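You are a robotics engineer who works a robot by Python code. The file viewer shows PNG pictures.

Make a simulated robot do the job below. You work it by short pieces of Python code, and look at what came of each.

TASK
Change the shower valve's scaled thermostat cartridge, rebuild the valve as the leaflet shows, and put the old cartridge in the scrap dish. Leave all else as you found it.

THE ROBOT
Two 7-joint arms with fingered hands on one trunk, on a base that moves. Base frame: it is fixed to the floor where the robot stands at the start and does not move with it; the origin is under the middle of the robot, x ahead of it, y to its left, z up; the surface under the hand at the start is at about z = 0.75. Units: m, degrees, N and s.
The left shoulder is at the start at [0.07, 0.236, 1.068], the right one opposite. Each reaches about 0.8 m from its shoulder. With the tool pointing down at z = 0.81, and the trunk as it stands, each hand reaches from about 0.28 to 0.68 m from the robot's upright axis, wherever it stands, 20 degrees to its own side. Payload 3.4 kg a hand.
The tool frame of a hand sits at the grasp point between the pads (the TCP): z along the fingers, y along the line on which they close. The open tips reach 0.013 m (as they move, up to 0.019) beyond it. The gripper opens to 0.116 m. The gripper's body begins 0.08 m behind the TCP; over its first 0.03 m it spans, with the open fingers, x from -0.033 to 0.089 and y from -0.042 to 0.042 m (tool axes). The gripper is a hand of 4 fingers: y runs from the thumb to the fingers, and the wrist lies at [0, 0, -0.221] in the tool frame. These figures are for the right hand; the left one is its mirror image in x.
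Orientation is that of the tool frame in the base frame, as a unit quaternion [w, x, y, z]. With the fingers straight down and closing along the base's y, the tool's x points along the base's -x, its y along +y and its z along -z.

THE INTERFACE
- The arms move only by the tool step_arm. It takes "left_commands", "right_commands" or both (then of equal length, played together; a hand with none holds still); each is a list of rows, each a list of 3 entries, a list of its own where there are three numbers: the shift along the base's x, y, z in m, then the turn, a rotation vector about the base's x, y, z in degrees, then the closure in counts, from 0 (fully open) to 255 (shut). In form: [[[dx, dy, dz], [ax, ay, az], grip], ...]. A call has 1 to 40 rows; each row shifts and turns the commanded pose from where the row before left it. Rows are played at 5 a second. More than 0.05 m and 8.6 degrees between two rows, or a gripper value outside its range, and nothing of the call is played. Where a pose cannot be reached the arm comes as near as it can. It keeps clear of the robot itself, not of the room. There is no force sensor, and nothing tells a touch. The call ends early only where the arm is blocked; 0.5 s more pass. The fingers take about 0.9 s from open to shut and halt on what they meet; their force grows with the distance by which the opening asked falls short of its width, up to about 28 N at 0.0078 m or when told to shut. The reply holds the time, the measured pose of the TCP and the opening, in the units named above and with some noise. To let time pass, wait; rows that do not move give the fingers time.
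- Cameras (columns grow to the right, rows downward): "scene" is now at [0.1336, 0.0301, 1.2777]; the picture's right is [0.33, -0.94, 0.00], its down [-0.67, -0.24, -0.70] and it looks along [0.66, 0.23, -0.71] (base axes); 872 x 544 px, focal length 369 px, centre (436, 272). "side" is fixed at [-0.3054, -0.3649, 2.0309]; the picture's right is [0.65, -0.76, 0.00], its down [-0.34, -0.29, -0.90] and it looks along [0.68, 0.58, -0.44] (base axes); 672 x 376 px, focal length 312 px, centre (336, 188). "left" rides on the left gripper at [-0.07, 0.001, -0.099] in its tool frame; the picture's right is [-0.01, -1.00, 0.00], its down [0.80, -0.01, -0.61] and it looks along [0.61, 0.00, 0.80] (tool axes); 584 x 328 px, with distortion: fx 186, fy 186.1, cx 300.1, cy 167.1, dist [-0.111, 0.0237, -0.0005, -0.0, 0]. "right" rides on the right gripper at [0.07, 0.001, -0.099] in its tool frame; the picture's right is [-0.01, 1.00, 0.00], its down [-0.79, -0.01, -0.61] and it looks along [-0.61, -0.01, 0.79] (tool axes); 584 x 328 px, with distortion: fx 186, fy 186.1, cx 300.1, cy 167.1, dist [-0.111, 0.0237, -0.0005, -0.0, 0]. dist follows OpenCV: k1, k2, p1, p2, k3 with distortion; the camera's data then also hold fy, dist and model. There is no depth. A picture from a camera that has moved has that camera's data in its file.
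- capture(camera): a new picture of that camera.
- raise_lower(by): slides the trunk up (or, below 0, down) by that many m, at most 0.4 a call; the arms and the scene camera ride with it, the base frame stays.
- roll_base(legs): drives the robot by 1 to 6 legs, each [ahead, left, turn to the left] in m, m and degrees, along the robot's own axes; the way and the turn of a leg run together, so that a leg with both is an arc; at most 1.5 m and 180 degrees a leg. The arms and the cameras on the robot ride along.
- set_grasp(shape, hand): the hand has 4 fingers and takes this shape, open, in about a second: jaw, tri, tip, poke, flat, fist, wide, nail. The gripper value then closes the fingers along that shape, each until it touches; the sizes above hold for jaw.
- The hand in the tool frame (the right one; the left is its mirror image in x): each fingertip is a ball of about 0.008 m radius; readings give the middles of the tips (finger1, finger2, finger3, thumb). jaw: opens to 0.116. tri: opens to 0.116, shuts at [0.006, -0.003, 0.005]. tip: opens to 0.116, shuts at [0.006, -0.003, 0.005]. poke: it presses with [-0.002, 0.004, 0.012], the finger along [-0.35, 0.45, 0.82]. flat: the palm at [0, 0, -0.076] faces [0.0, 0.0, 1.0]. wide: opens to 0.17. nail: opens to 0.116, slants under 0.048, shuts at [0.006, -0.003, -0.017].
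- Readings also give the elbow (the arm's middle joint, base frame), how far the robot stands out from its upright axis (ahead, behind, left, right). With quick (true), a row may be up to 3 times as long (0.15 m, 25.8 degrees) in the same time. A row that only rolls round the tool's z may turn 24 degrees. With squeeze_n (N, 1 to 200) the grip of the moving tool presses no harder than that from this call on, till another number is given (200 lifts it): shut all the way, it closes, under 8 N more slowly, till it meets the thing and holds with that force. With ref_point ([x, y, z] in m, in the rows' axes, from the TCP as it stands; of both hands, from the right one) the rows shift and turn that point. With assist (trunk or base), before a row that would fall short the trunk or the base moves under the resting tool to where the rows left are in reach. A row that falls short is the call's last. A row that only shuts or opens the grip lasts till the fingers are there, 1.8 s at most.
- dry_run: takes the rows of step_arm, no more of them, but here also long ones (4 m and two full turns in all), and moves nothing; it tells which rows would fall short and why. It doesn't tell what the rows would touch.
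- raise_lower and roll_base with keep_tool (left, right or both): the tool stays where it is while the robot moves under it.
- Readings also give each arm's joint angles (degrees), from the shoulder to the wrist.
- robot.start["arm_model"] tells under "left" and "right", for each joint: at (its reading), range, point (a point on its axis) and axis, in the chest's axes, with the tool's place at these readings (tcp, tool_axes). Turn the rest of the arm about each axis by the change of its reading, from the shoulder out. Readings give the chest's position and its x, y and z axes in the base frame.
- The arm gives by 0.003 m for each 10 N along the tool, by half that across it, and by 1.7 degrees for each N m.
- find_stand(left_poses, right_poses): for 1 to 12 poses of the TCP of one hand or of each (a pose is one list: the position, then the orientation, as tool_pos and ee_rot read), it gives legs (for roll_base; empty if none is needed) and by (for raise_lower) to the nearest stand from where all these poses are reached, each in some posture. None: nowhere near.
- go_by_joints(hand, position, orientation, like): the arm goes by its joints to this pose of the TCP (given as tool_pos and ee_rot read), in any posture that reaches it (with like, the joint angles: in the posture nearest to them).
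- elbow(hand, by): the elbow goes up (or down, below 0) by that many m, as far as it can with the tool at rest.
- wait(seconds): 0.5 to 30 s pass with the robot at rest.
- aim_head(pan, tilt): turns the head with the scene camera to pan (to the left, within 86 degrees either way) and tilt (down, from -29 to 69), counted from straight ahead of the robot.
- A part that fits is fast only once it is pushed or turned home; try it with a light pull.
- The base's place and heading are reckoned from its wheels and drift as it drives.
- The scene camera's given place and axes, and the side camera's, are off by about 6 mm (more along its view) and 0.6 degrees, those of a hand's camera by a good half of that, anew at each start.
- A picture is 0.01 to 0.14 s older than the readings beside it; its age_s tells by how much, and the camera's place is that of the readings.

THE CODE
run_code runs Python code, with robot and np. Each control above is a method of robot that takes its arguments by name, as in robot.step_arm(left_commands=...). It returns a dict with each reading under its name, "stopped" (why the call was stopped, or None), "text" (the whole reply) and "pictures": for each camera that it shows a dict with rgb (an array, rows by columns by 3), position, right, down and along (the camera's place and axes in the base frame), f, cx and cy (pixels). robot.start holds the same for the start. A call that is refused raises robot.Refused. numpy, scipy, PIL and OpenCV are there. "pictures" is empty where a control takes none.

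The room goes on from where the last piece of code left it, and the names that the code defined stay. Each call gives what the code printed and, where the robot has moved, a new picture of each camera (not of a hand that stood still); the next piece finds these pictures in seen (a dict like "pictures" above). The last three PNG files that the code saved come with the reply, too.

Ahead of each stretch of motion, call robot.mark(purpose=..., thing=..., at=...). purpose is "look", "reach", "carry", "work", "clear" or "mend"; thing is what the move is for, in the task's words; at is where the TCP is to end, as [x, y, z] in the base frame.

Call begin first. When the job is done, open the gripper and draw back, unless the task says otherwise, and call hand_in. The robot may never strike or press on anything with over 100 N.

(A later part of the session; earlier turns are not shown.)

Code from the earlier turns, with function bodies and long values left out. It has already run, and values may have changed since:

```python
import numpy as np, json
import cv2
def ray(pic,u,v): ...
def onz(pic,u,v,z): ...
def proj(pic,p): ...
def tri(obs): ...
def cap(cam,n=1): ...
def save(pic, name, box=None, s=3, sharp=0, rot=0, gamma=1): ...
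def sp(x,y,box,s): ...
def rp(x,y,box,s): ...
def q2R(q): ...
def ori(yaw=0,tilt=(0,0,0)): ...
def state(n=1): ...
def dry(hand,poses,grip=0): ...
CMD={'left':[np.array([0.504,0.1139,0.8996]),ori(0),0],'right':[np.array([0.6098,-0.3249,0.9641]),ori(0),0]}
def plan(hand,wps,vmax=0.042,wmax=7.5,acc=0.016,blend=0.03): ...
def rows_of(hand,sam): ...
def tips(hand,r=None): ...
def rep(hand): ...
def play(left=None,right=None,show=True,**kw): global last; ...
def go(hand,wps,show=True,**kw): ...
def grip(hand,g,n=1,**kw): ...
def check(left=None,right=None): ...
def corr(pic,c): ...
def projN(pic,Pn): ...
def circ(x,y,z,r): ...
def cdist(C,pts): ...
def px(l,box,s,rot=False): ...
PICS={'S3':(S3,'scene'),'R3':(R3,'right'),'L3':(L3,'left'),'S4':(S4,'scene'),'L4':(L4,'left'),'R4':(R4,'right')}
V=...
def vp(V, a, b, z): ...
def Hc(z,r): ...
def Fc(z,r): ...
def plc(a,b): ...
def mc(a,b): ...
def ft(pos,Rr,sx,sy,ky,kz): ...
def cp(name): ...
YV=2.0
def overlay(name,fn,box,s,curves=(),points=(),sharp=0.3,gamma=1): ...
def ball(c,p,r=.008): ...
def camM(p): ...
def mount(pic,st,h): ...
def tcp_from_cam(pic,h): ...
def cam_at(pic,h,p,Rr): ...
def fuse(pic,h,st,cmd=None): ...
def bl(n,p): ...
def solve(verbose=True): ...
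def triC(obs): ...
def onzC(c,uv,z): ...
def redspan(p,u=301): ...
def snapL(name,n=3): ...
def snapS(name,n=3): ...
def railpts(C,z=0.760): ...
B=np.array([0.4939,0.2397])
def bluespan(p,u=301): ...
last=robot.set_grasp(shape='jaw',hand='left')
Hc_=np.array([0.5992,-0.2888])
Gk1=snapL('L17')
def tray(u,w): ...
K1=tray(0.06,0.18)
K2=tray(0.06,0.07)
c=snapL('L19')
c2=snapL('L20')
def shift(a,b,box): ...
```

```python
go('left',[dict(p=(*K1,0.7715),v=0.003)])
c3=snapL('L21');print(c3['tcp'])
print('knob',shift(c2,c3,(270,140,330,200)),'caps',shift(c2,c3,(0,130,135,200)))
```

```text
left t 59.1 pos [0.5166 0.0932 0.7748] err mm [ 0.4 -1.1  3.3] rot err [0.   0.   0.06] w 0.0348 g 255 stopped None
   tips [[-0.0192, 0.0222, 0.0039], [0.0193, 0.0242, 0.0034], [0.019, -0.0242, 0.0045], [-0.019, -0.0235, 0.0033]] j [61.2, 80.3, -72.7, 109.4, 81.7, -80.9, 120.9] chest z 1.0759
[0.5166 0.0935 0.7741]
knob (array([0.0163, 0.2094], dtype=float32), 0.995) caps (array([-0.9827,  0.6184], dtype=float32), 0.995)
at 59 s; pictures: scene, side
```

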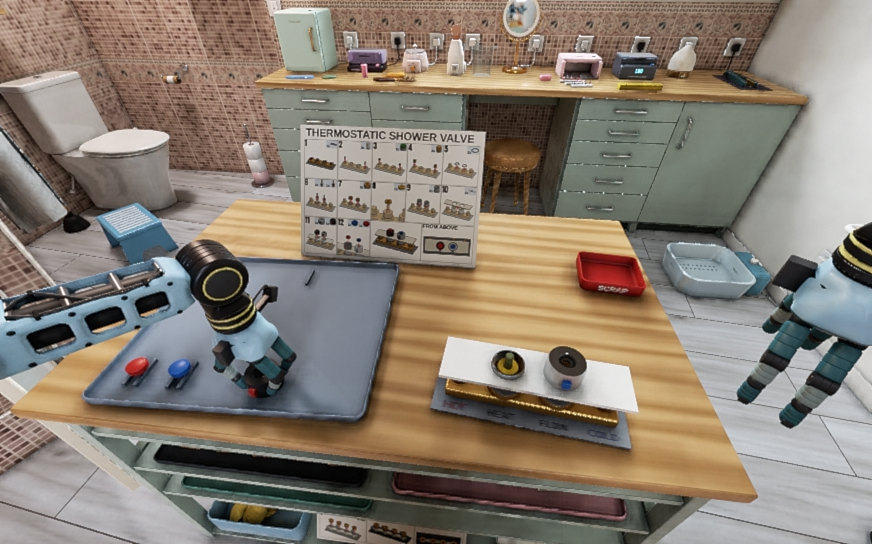

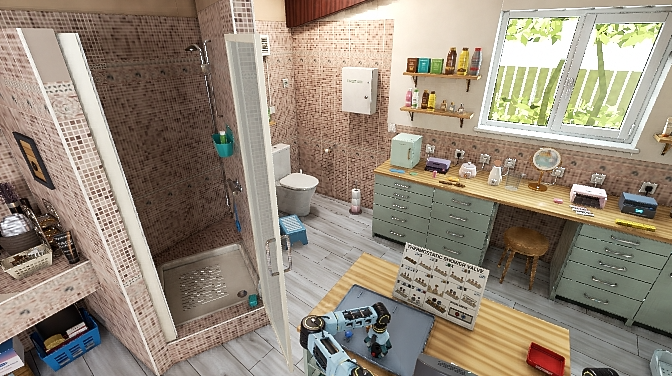

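```python
robot.mark(purpose="clear",thing="black HEAT knob",at=[*map(float,K1),0.84])
play(left=[(np.r_[K1,0.7745],ori(YV),122)]*2)
c=snapL('L22');save(c,'a.png',(190,70,420,250),5,gamma=.7)
robot.mark(purpose="reach",thing="chrome FLOW knob",at=[0.602,-0.370,0.847])
Fc_=np.array([0.6019,-0.3685])
go('left',[dict(p=(*K1,0.85),b=0.03,v=0.03),dict(p=(0.57,-0.14,0.895),b=0.05),dict(p=(*Fc_,0.897),b=0.015),dict(p=(*Fc_,0.878),v=0.015)],acc=0.014)
c=snapL('L23')
overlay('L23','b.png',(130,70,420,230),5,[Fc('zk','rk')(V),Fc('zk0','rk')(V)])
```

```text
left t 60.0 pos [0.5169 0.0949 0.7741] err mm [ 0.7  0.6 -0.4] rot err [0.   0.   0.06] w 0.0608 g 122 stopped None
   tips [[-0.0188, 0.0381, 0.0041], [0.0183, 0.0378, 0.0053], [0.018, -0.0385, 0.0051], [-0.0191, -0.0393, 0.0036]] j [61.1, 80.5, -72.7, 109.5, 81.8, -80.9, 120.8] chest z 1.0757
left t 64.8 pos [ 0.6007 -0.3671  0.8799] err mm [-1.2  1.4  1.9] rot err [0.   0.   0.06] w 0.0608 g 122 stopped None
   tips [[-0.0188, 0.0381, 0.0041], [0.0183, 0.0378, 0.0053], [0.0191, -0.0381, 0.0051], [-0.0189, -0.0389, 0.0049]] j [85.5, -6.4, -76.6, 58.9, 78.7, -99.3, 155.7] chest z 1.0724
at 65 s; pictures: scene, left, side, a.png, b.png
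```

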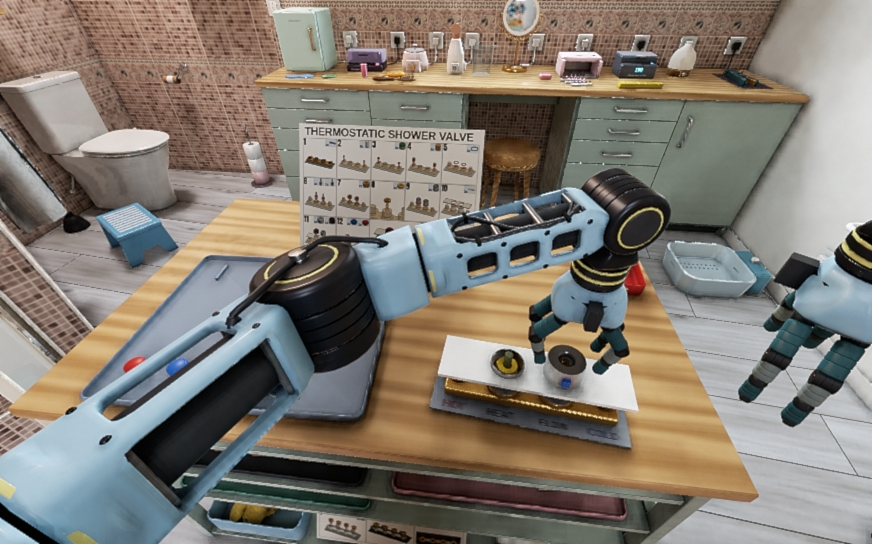

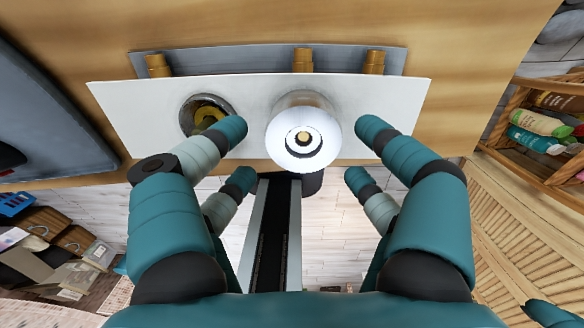

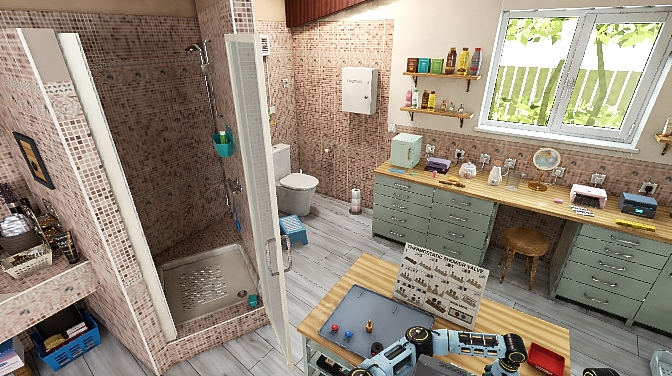

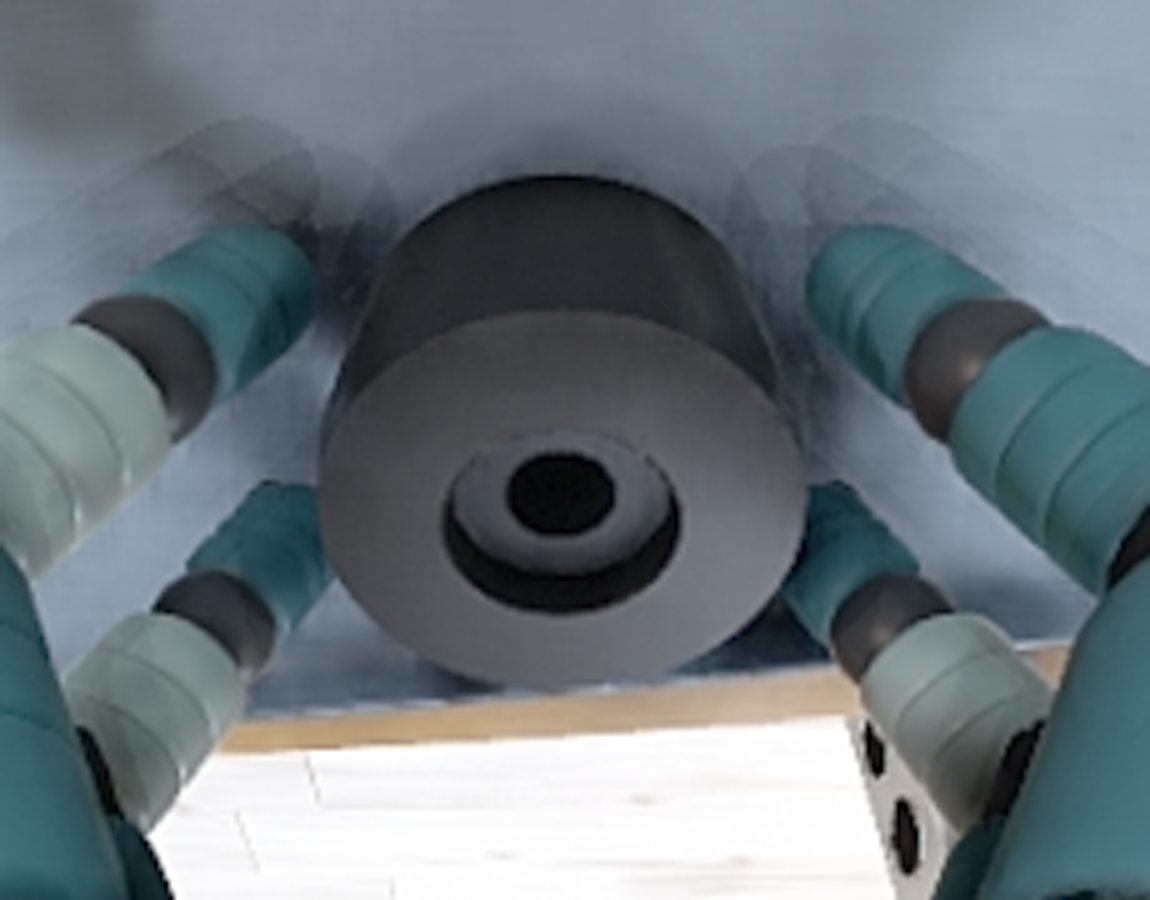

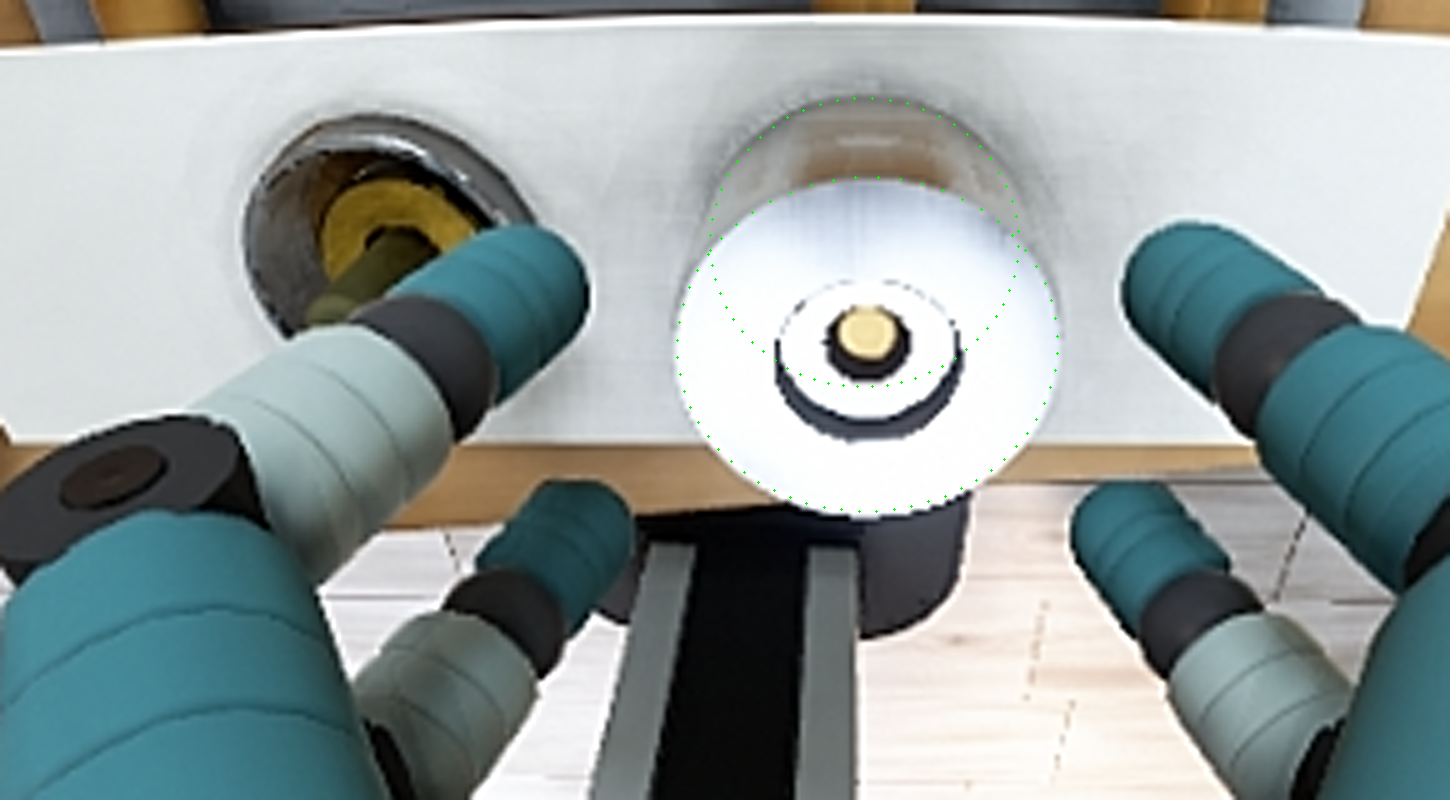

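```python
Fc_=np.array([0.6019,-0.3700])
go('left',[dict(p=(*Fc_,0.8465),v=0.014)])
grip('left',255,squeeze_n=11)
Gk2=snapL('L24');save(Gk2,'a.png',(190,70,420,250),5);print(Gk2['tcp'])
robot.mark(purpose="work",thing="chrome FLOW knob",at=[0.602,-0.370,0.895])
go('left',[dict(p=(*Fc_,0.854),v=0.004,b=0),dict(p=(*Fc_,0.882),v=0.012)])
c=snapL('L25');save(c,'b.png',(190,70,420,250),5);print(c['tcp'])
```

```text
left t 65.9 pos [ 0.6027 -0.3697  0.8487] err mm [0.8 0.3 2.2] rot err [0.11 0.   0.06] w 0.0608 g 122 stopped None
   tips [[-0.0188, 0.0381, 0.0041], [0.0183, 0.0378, 0.0053], [0.0191, -0.0381, 0.0051], [-0.0189, -0.0389, 0.0049]] j [82.3, -6.6, -78.2, 58.5, 76.7, -96.6, 155.4] chest z 1.0724
left t 67.3 pos [ 0.6027 -0.3697  0.8483] err mm [0.8 0.3 1.8] rot err [0.   0.   0.06] w 0.0394 g 255 stopped None
   tips [[-0.0195, 0.0272, 0.0039], [0.0195, 0.0271, 0.0041], [0.019, -0.0273, 0.0051], [-0.019, -0.0272, 0.0036]] j [82.2, -6.5, -78.2, 58.6, 76.6, -96.5, 155.5] chest z 1.0723
[ 0.602  -0.3699  0.8477]
left t 68.8 pos [ 0.6015 -0.371   0.8809] err mm [-0.4 -1.  -1.1] rot err [0.   0.   0.06] w 0.0361 g 255 stopped None
   tips [[-0.0187, 0.0254, 0.0038], [0.0191, 0.0256, 0.004], [0.0183, -0.0247, 0.0042], [-0.0187, -0.0247, 0.0039]] j [85.3, -7.1, -75.6, 58.0, 77.8, -99.9, 155.4] chest z 1.0724
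[ 0.6019 -0.37    0.8816]
at 69 s; pictures: scene, left, side, a.png, b.png
```

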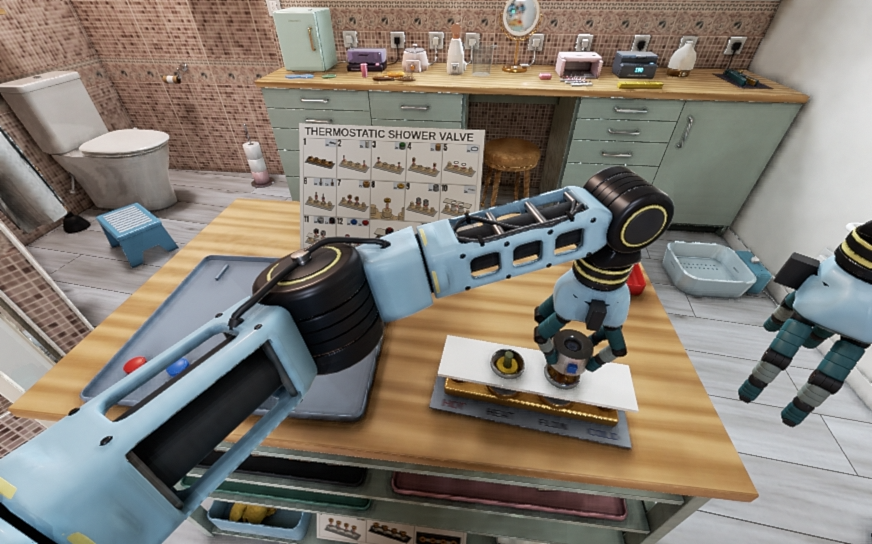

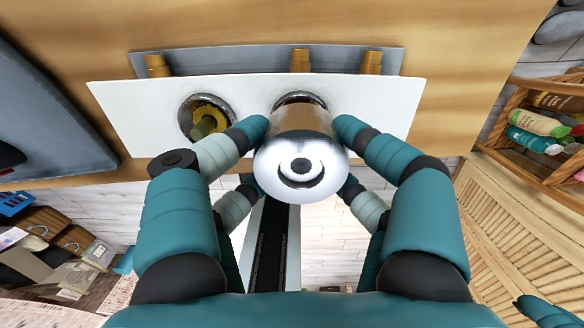

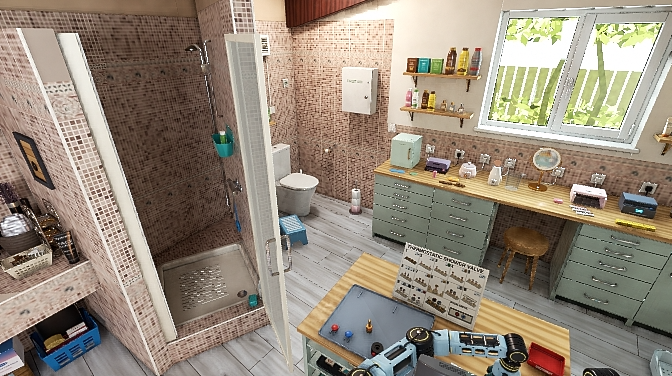

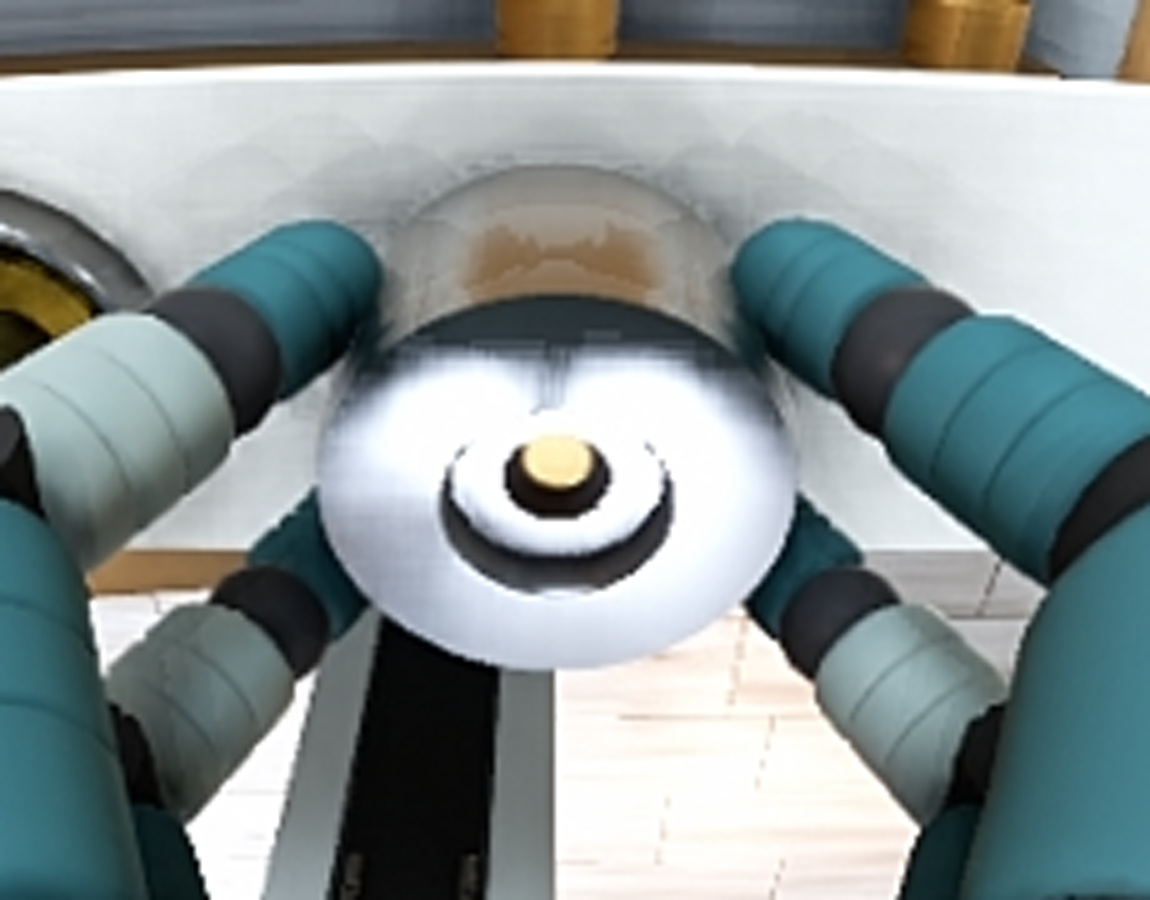

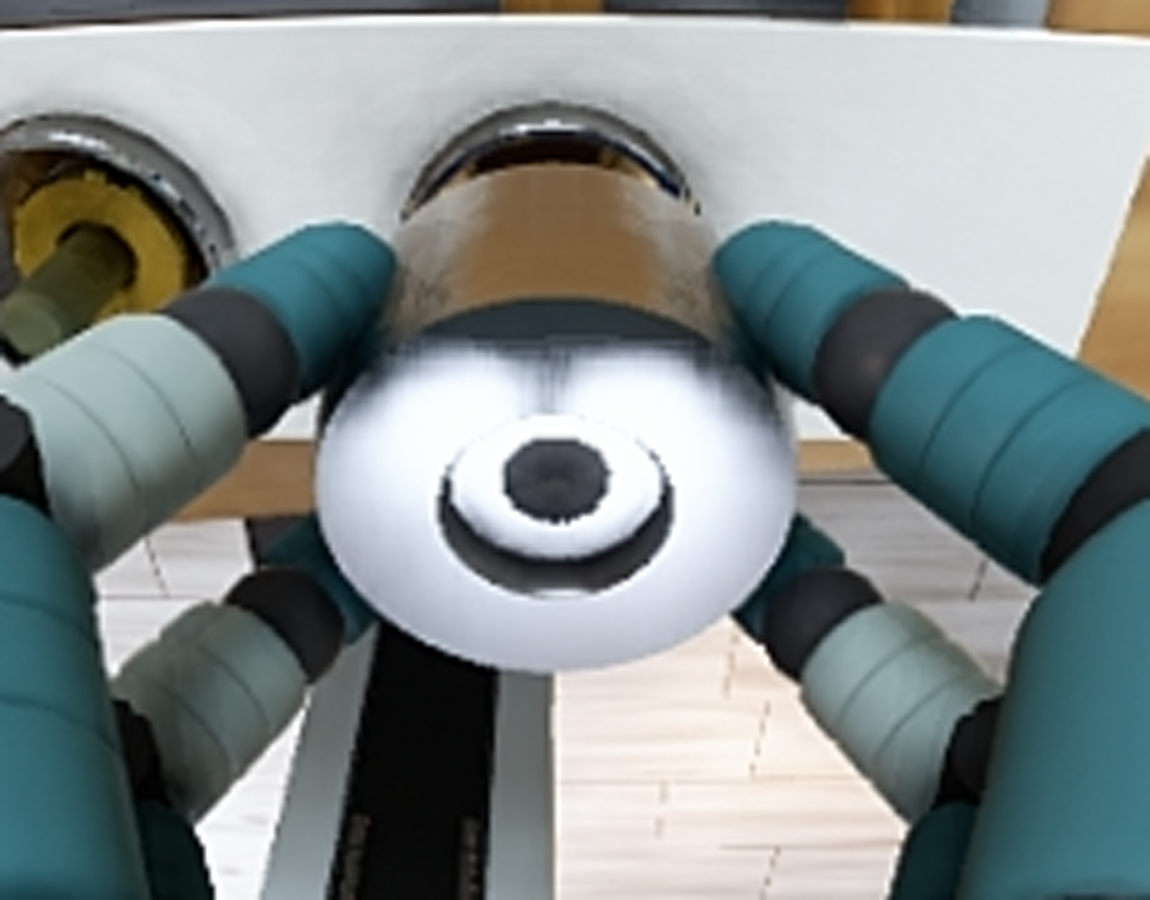

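```python
PC=vp(V,0,-0.04,0)[:2];print(PC)
robot.mark(purpose="carry",thing="chrome FLOW knob",at=[*map(float,K2),0.776])
sl_=plan('left',[dict(p=(*Fc_,0.903),b=0.012),dict(p=(0.575,-0.16,0.90),b=0.05),dict(p=(*K2,0.85),b=0.04),dict(p=(*K2,0.787),b=0.002),dict(p=(*K2,0.7748),v=0.005)],acc=0.014)
sr_=plan('right',[dict(p=(0.597,-0.39,0.91),R=ori(92),g=25,b=0.04),dict(p=(*PC,0.895),g=38,b=0.015),dict(p=(*PC,0.872),v=0.015)],acc=0.014)
sr_=[tuple(CMD['right'])]*max(5,len(sl_)-len(sr_))+sr_
print(len(sl_),len(sr_))
check(left=sl_,right=sr_);play(left=sl_,right=sr_)
def snapR(name,n=3):
    p=cap('right',n);PICS[name]=(fuse(p,'right',last,CMD['right'][0]),'right');return cp(name)
c=snapR('R26',4);snapS('S26',4)
def rect(f): 
    cs=[f(a,b)(V) for a,b in((1,1),(1,-1),(-1,-1),(-1,1),(1,1))];return np.concatenate([np.linspace(cs[i],cs[i+1],60) for i in range(4)])
overlay('R26','a.png',(170,0,430,290),4,[rect(plc)],sharp=.6)
overlay('S26','b.png',(420,270,660,460),5,[rect(plc)]+[ball(cp('S26'),t) for t in tips('right')],sharp=.5)
```

```text
[ 0.6002 -0.33  ]
16 16
every row is in reach
left fingertips at the last pose, as now bent (base frame): [[0.554, 0.011, 0.771], [0.516, 0.01, 0.771], [0.518, -0.04, 0.771], [0.556, -0.039, 0.771]]
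right fingertips at the last pose, as now bent (base frame): [[0.533, -0.354, 0.867], [0.532, -0.316, 0.867], [0.664, -0.312, 0.867], [0.665, -0.349, 0.867]]
left t 73.4 pos [ 0.5378 -0.0123  0.7759] err mm [1.6 1.5 1.1] rot err [0.   0.   0.06] w 0.0362 g 255 stopped None
   tips [[-0.0187, 0.0254, 0.0038], [0.0191, 0.0256, 0.004], [0.0183, -0.0247, 0.0042], [-0.0187, -0.0247, 0.0039]] j [65.9, 64.7, -76.6, 110.9, 77.4, -85.5, 137.5] chest z 1.0809
right t 73.4 pos [ 0.6007 -0.3324  0.8722] err mm [ 0.5 -2.4  0.2] rot err [0.08 0.08 0.11] w 0.1008 g 38 stopped None
   tips [[0.0192, 0.057, 0.0052], [-0.0186, 0.0569, 0.0053], [-0.0187, -0.0576, 0.0052], [0.0189, -0.0575, 0.0052]] j [84.5, 20.3, -80.2, 84.8, 84.1, -97.1, -118.3] chest z 1.0809
at 73 s; pictures: scene, right, left, side, a.png, b.png
```

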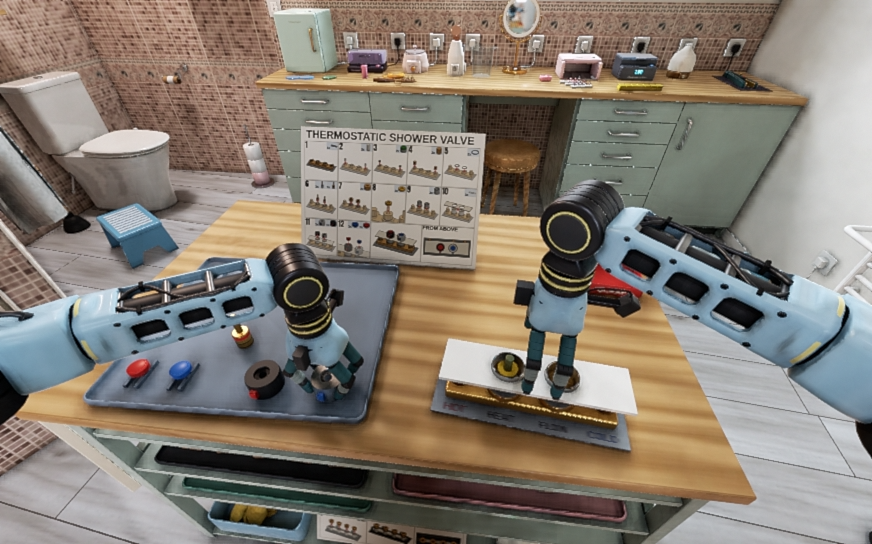

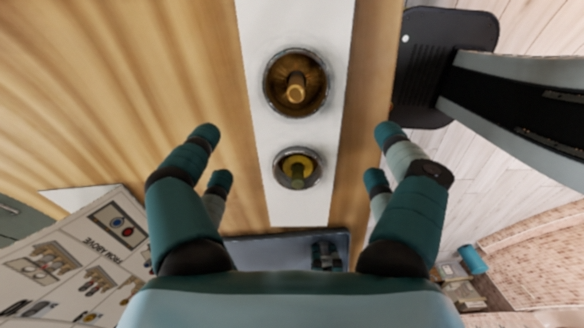

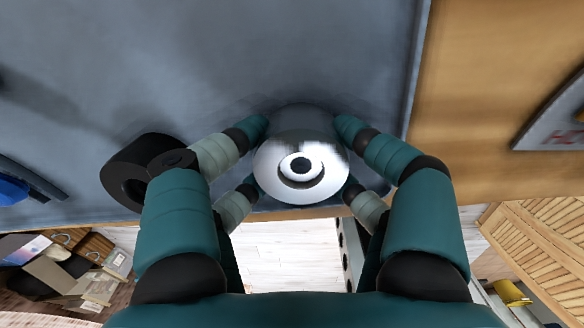

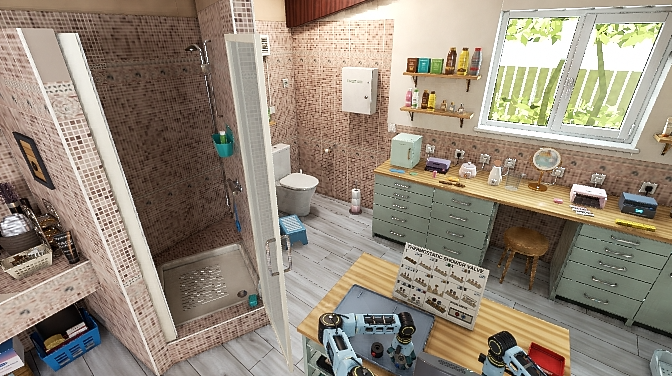

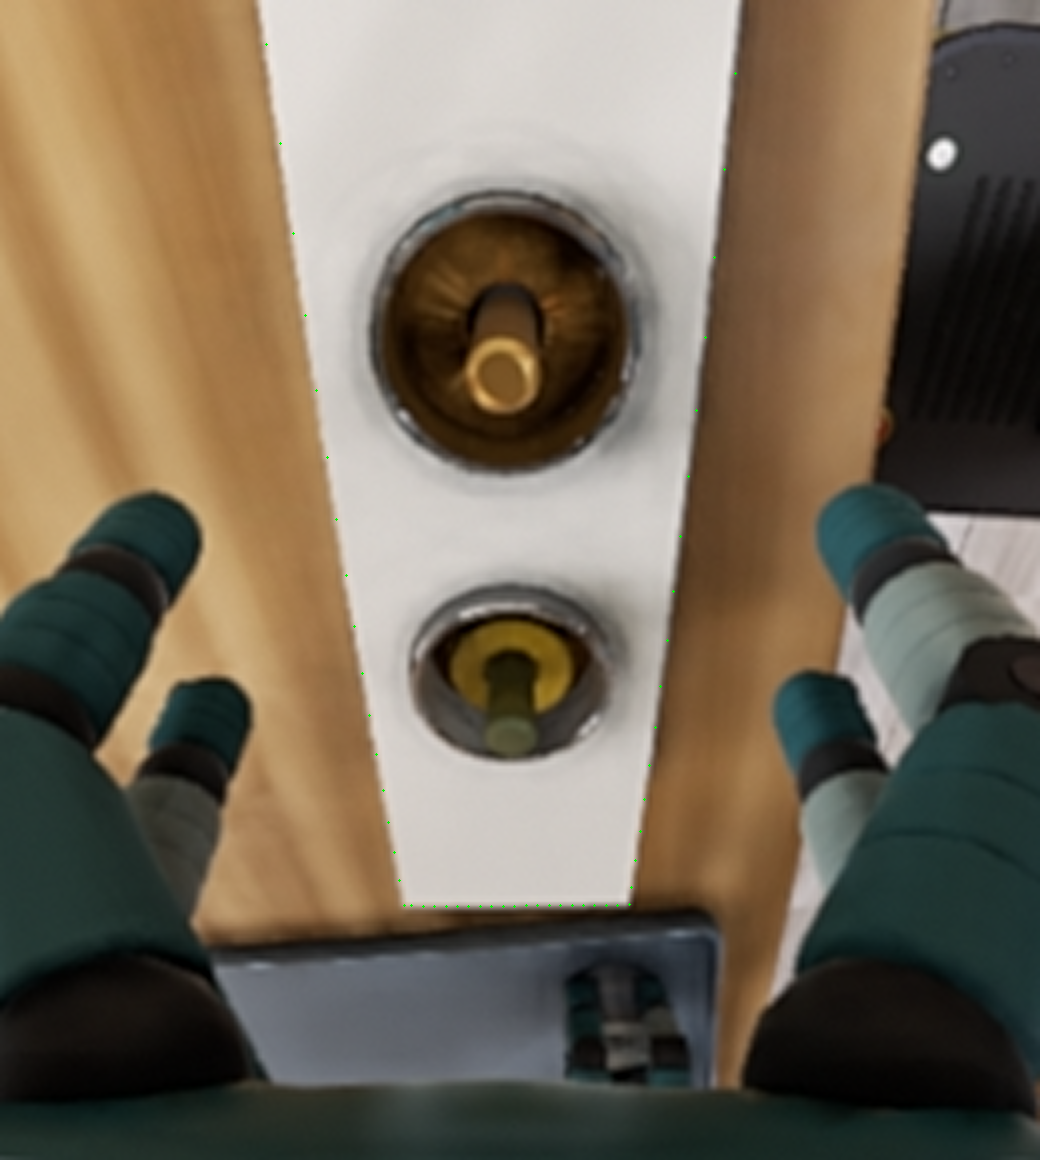

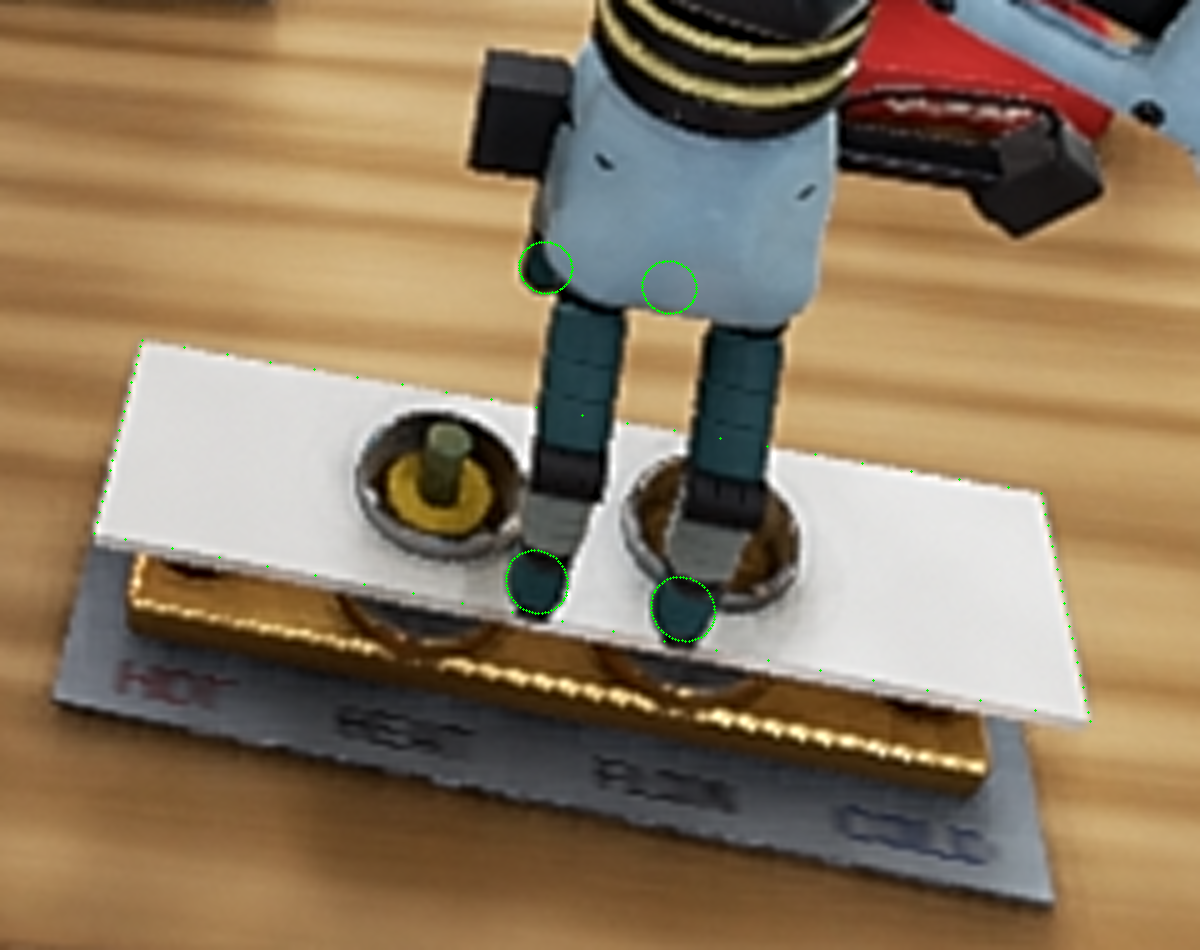

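```python
robot.mark(purpose="reach",thing="cover plate",at=[0.600,-0.330,0.8235])
PCc=PC+np.array([-0.0002,0.001])
sr_=plan('right',[dict(p=(*PCc,0.8235),g=60,v=0.014)])
sl_=[(np.r_[K2,0.7755],ori(YV),122)]*len(sr_)
play(left=sl_,right=sr_)
c=snapL('L27');save(c,'c.png',(190,70,420,250),4)
grip('right',255,squeeze_n=12)
Gpl=snapR('R27',4);snapS('S27',4);print(Gpl['tcp'])
overlay('R27','a.png',(170,0,430,290),4,[rect(plc)],sharp=.6)
overlay('S27','b.png',(420,270,660,460),5,[rect(plc)]+[ball(cp('S27'),t) for t in tips('right')],sharp=.5)
```

```text
left t 75.6 pos [ 0.5369 -0.0136  0.7741] err mm [ 0.7  0.2 -1.4] rot err [-0.11 -0.    0.06] w 0.0609 g 122 stopped None
   tips [[-0.0189, 0.0385, 0.0047], [0.0195, 0.0386, 0.0042], [0.0192, -0.0392, 0.0048], [-0.0177, -0.0384, 0.0047]] j [67.5, 64.9, -77.1, 111.8, 78.4, -86.3, 138.0] chest z 1.0705
right t 75.6 pos [ 0.5976 -0.3324  0.8238] err mm [-2.4 -3.4  0.3] rot err [0.08 0.08 0.11] w 0.0894 g 60 stopped None
   tips [[0.0183, 0.0513, 0.0052], [-0.0185, 0.0521, 0.0052], [-0.0189, -0.0524, 0.0044], [0.0187, -0.0534, 0.0038]] j [81.2, 20.4, -82.6, 84.5, 81.3, -93.3, -118.6] chest z 1.0705
right t 77.1 pos [ 0.5979 -0.3324  0.8236] err mm [-2.1 -3.4  0.1] rot err [0.08 0.08 0.11] w 0.0693 g 255 stopped None
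   tips [[0.0185, 0.044, 0.0049], [-0.0182, 0.0437, 0.0057], [-0.018, -0.0433, 0.0056], [0.0182, -0.0417, 0.0041]] j [81.2, 20.4, -82.6, 84.5, 81.3, -93.3, -118.7] chest z 1.0705
[ 0.5991 -0.3312  0.8237]
at 77 s; pictures: scene, right, left, side, c.png, a.png, b.png
```

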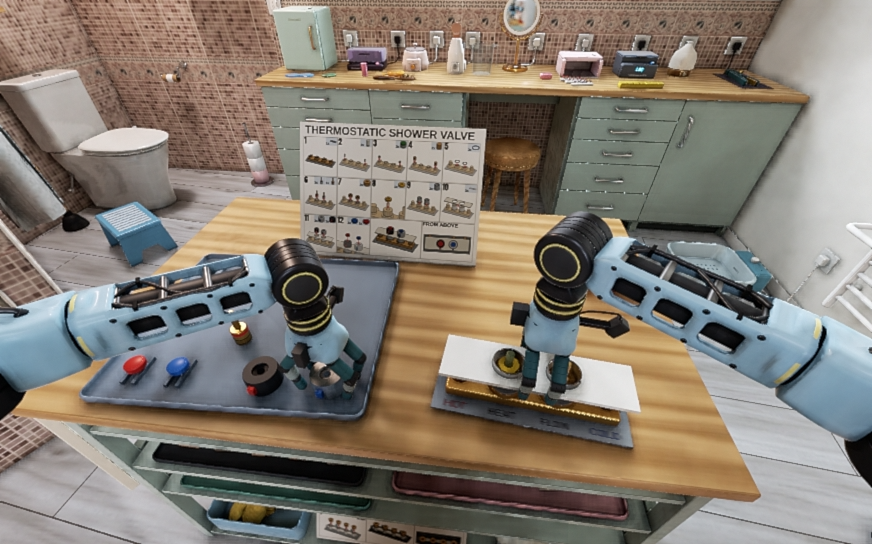

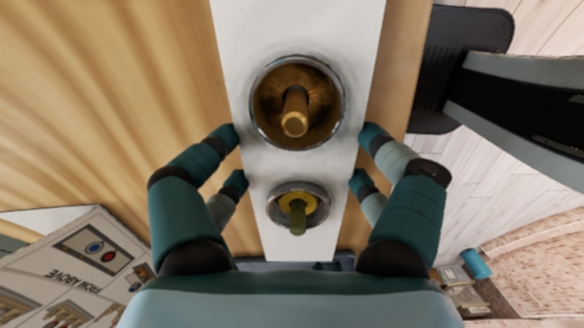

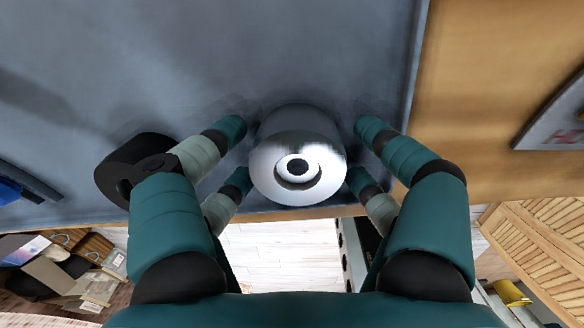

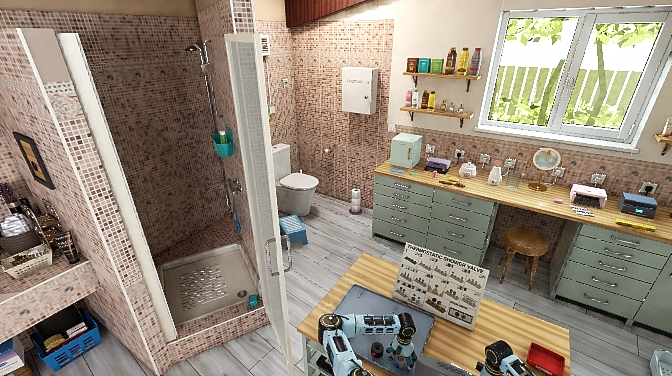

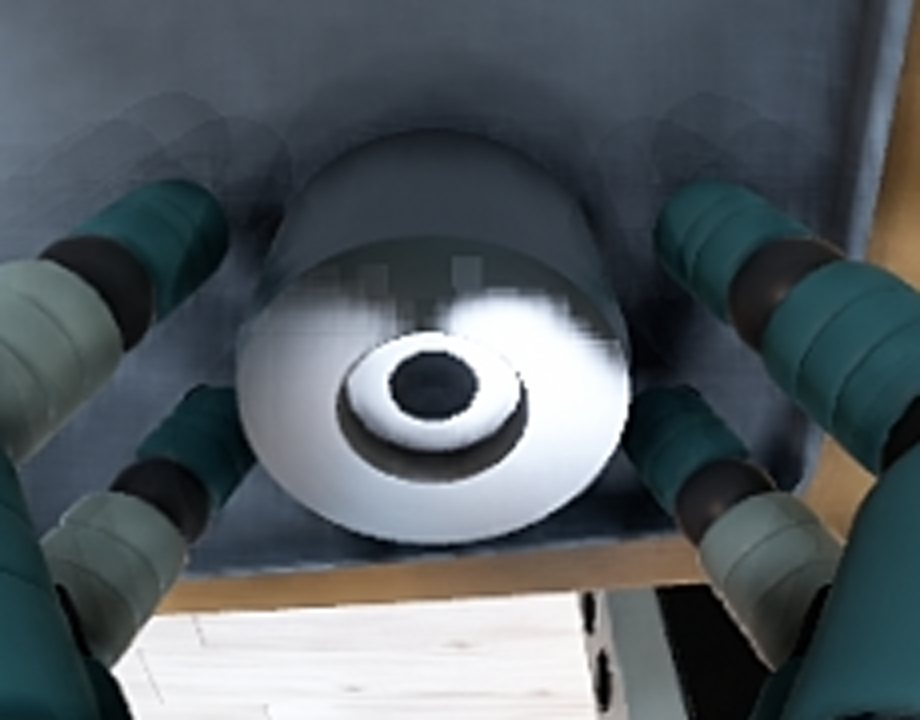

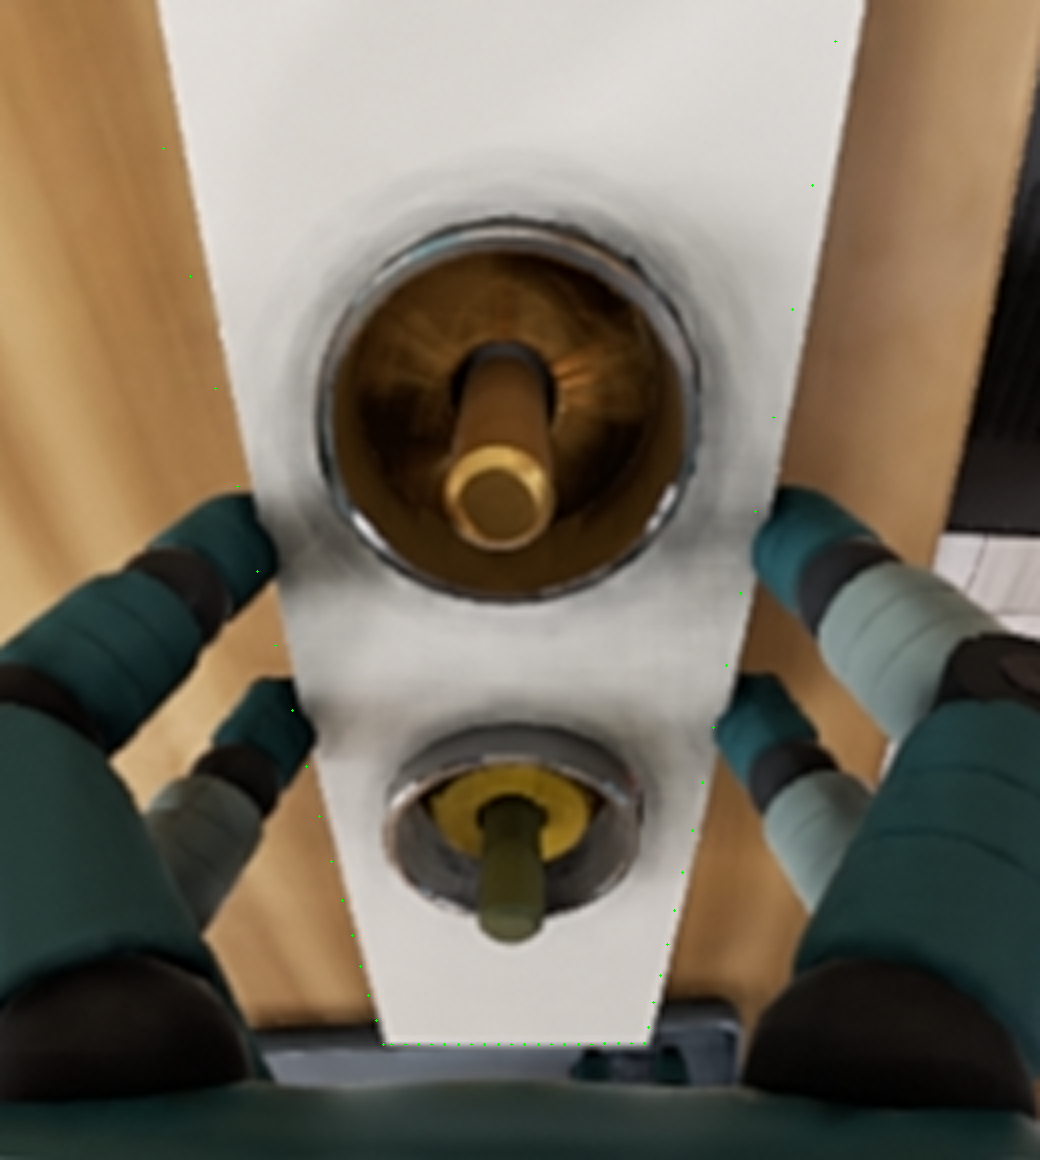

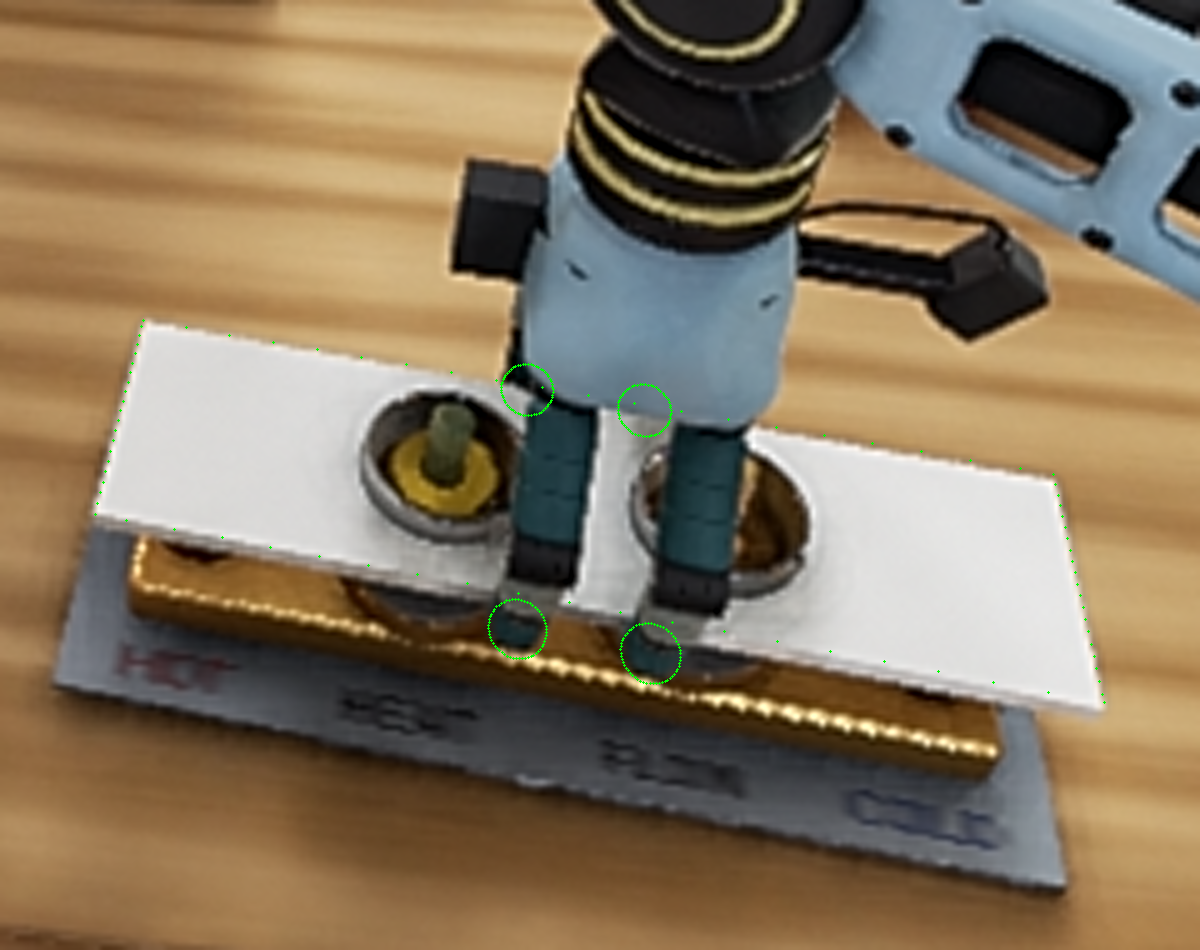

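```python
robot.mark(purpose="work",thing="cover plate",at=[0.600,-0.330,0.84])
go('right',[dict(p=(*PCc,0.8385),v=0.003)])
c=snapR('R28',4);snapS('S28',4);print(c['tcp'])
save(c,'a.png',(170,0,430,290),4,sharp=.6)
save(cp('S28'),'b.png',(420,270,660,460),5,sharp=.5)
```

```text
right t 78.7 pos [ 0.5991 -0.3311  0.8381] err mm [-0.9 -2.1 -0.4] rot err [0.16 0.16 0.11] w 0.0693 g 255 stopped None
   tips [[0.0185, 0.044, 0.0049], [-0.0182, 0.0437, 0.0057], [-0.018, -0.0433, 0.0056], [0.0184, -0.0431, 0.0033]] j [82.3, 20.5, -81.5, 85.2, 82.2, -94.8, -118.3] chest z 1.0704
[ 0.5991 -0.3307  0.838 ]
at 79 s; pictures: scene, right, side, a.png, b.png
```

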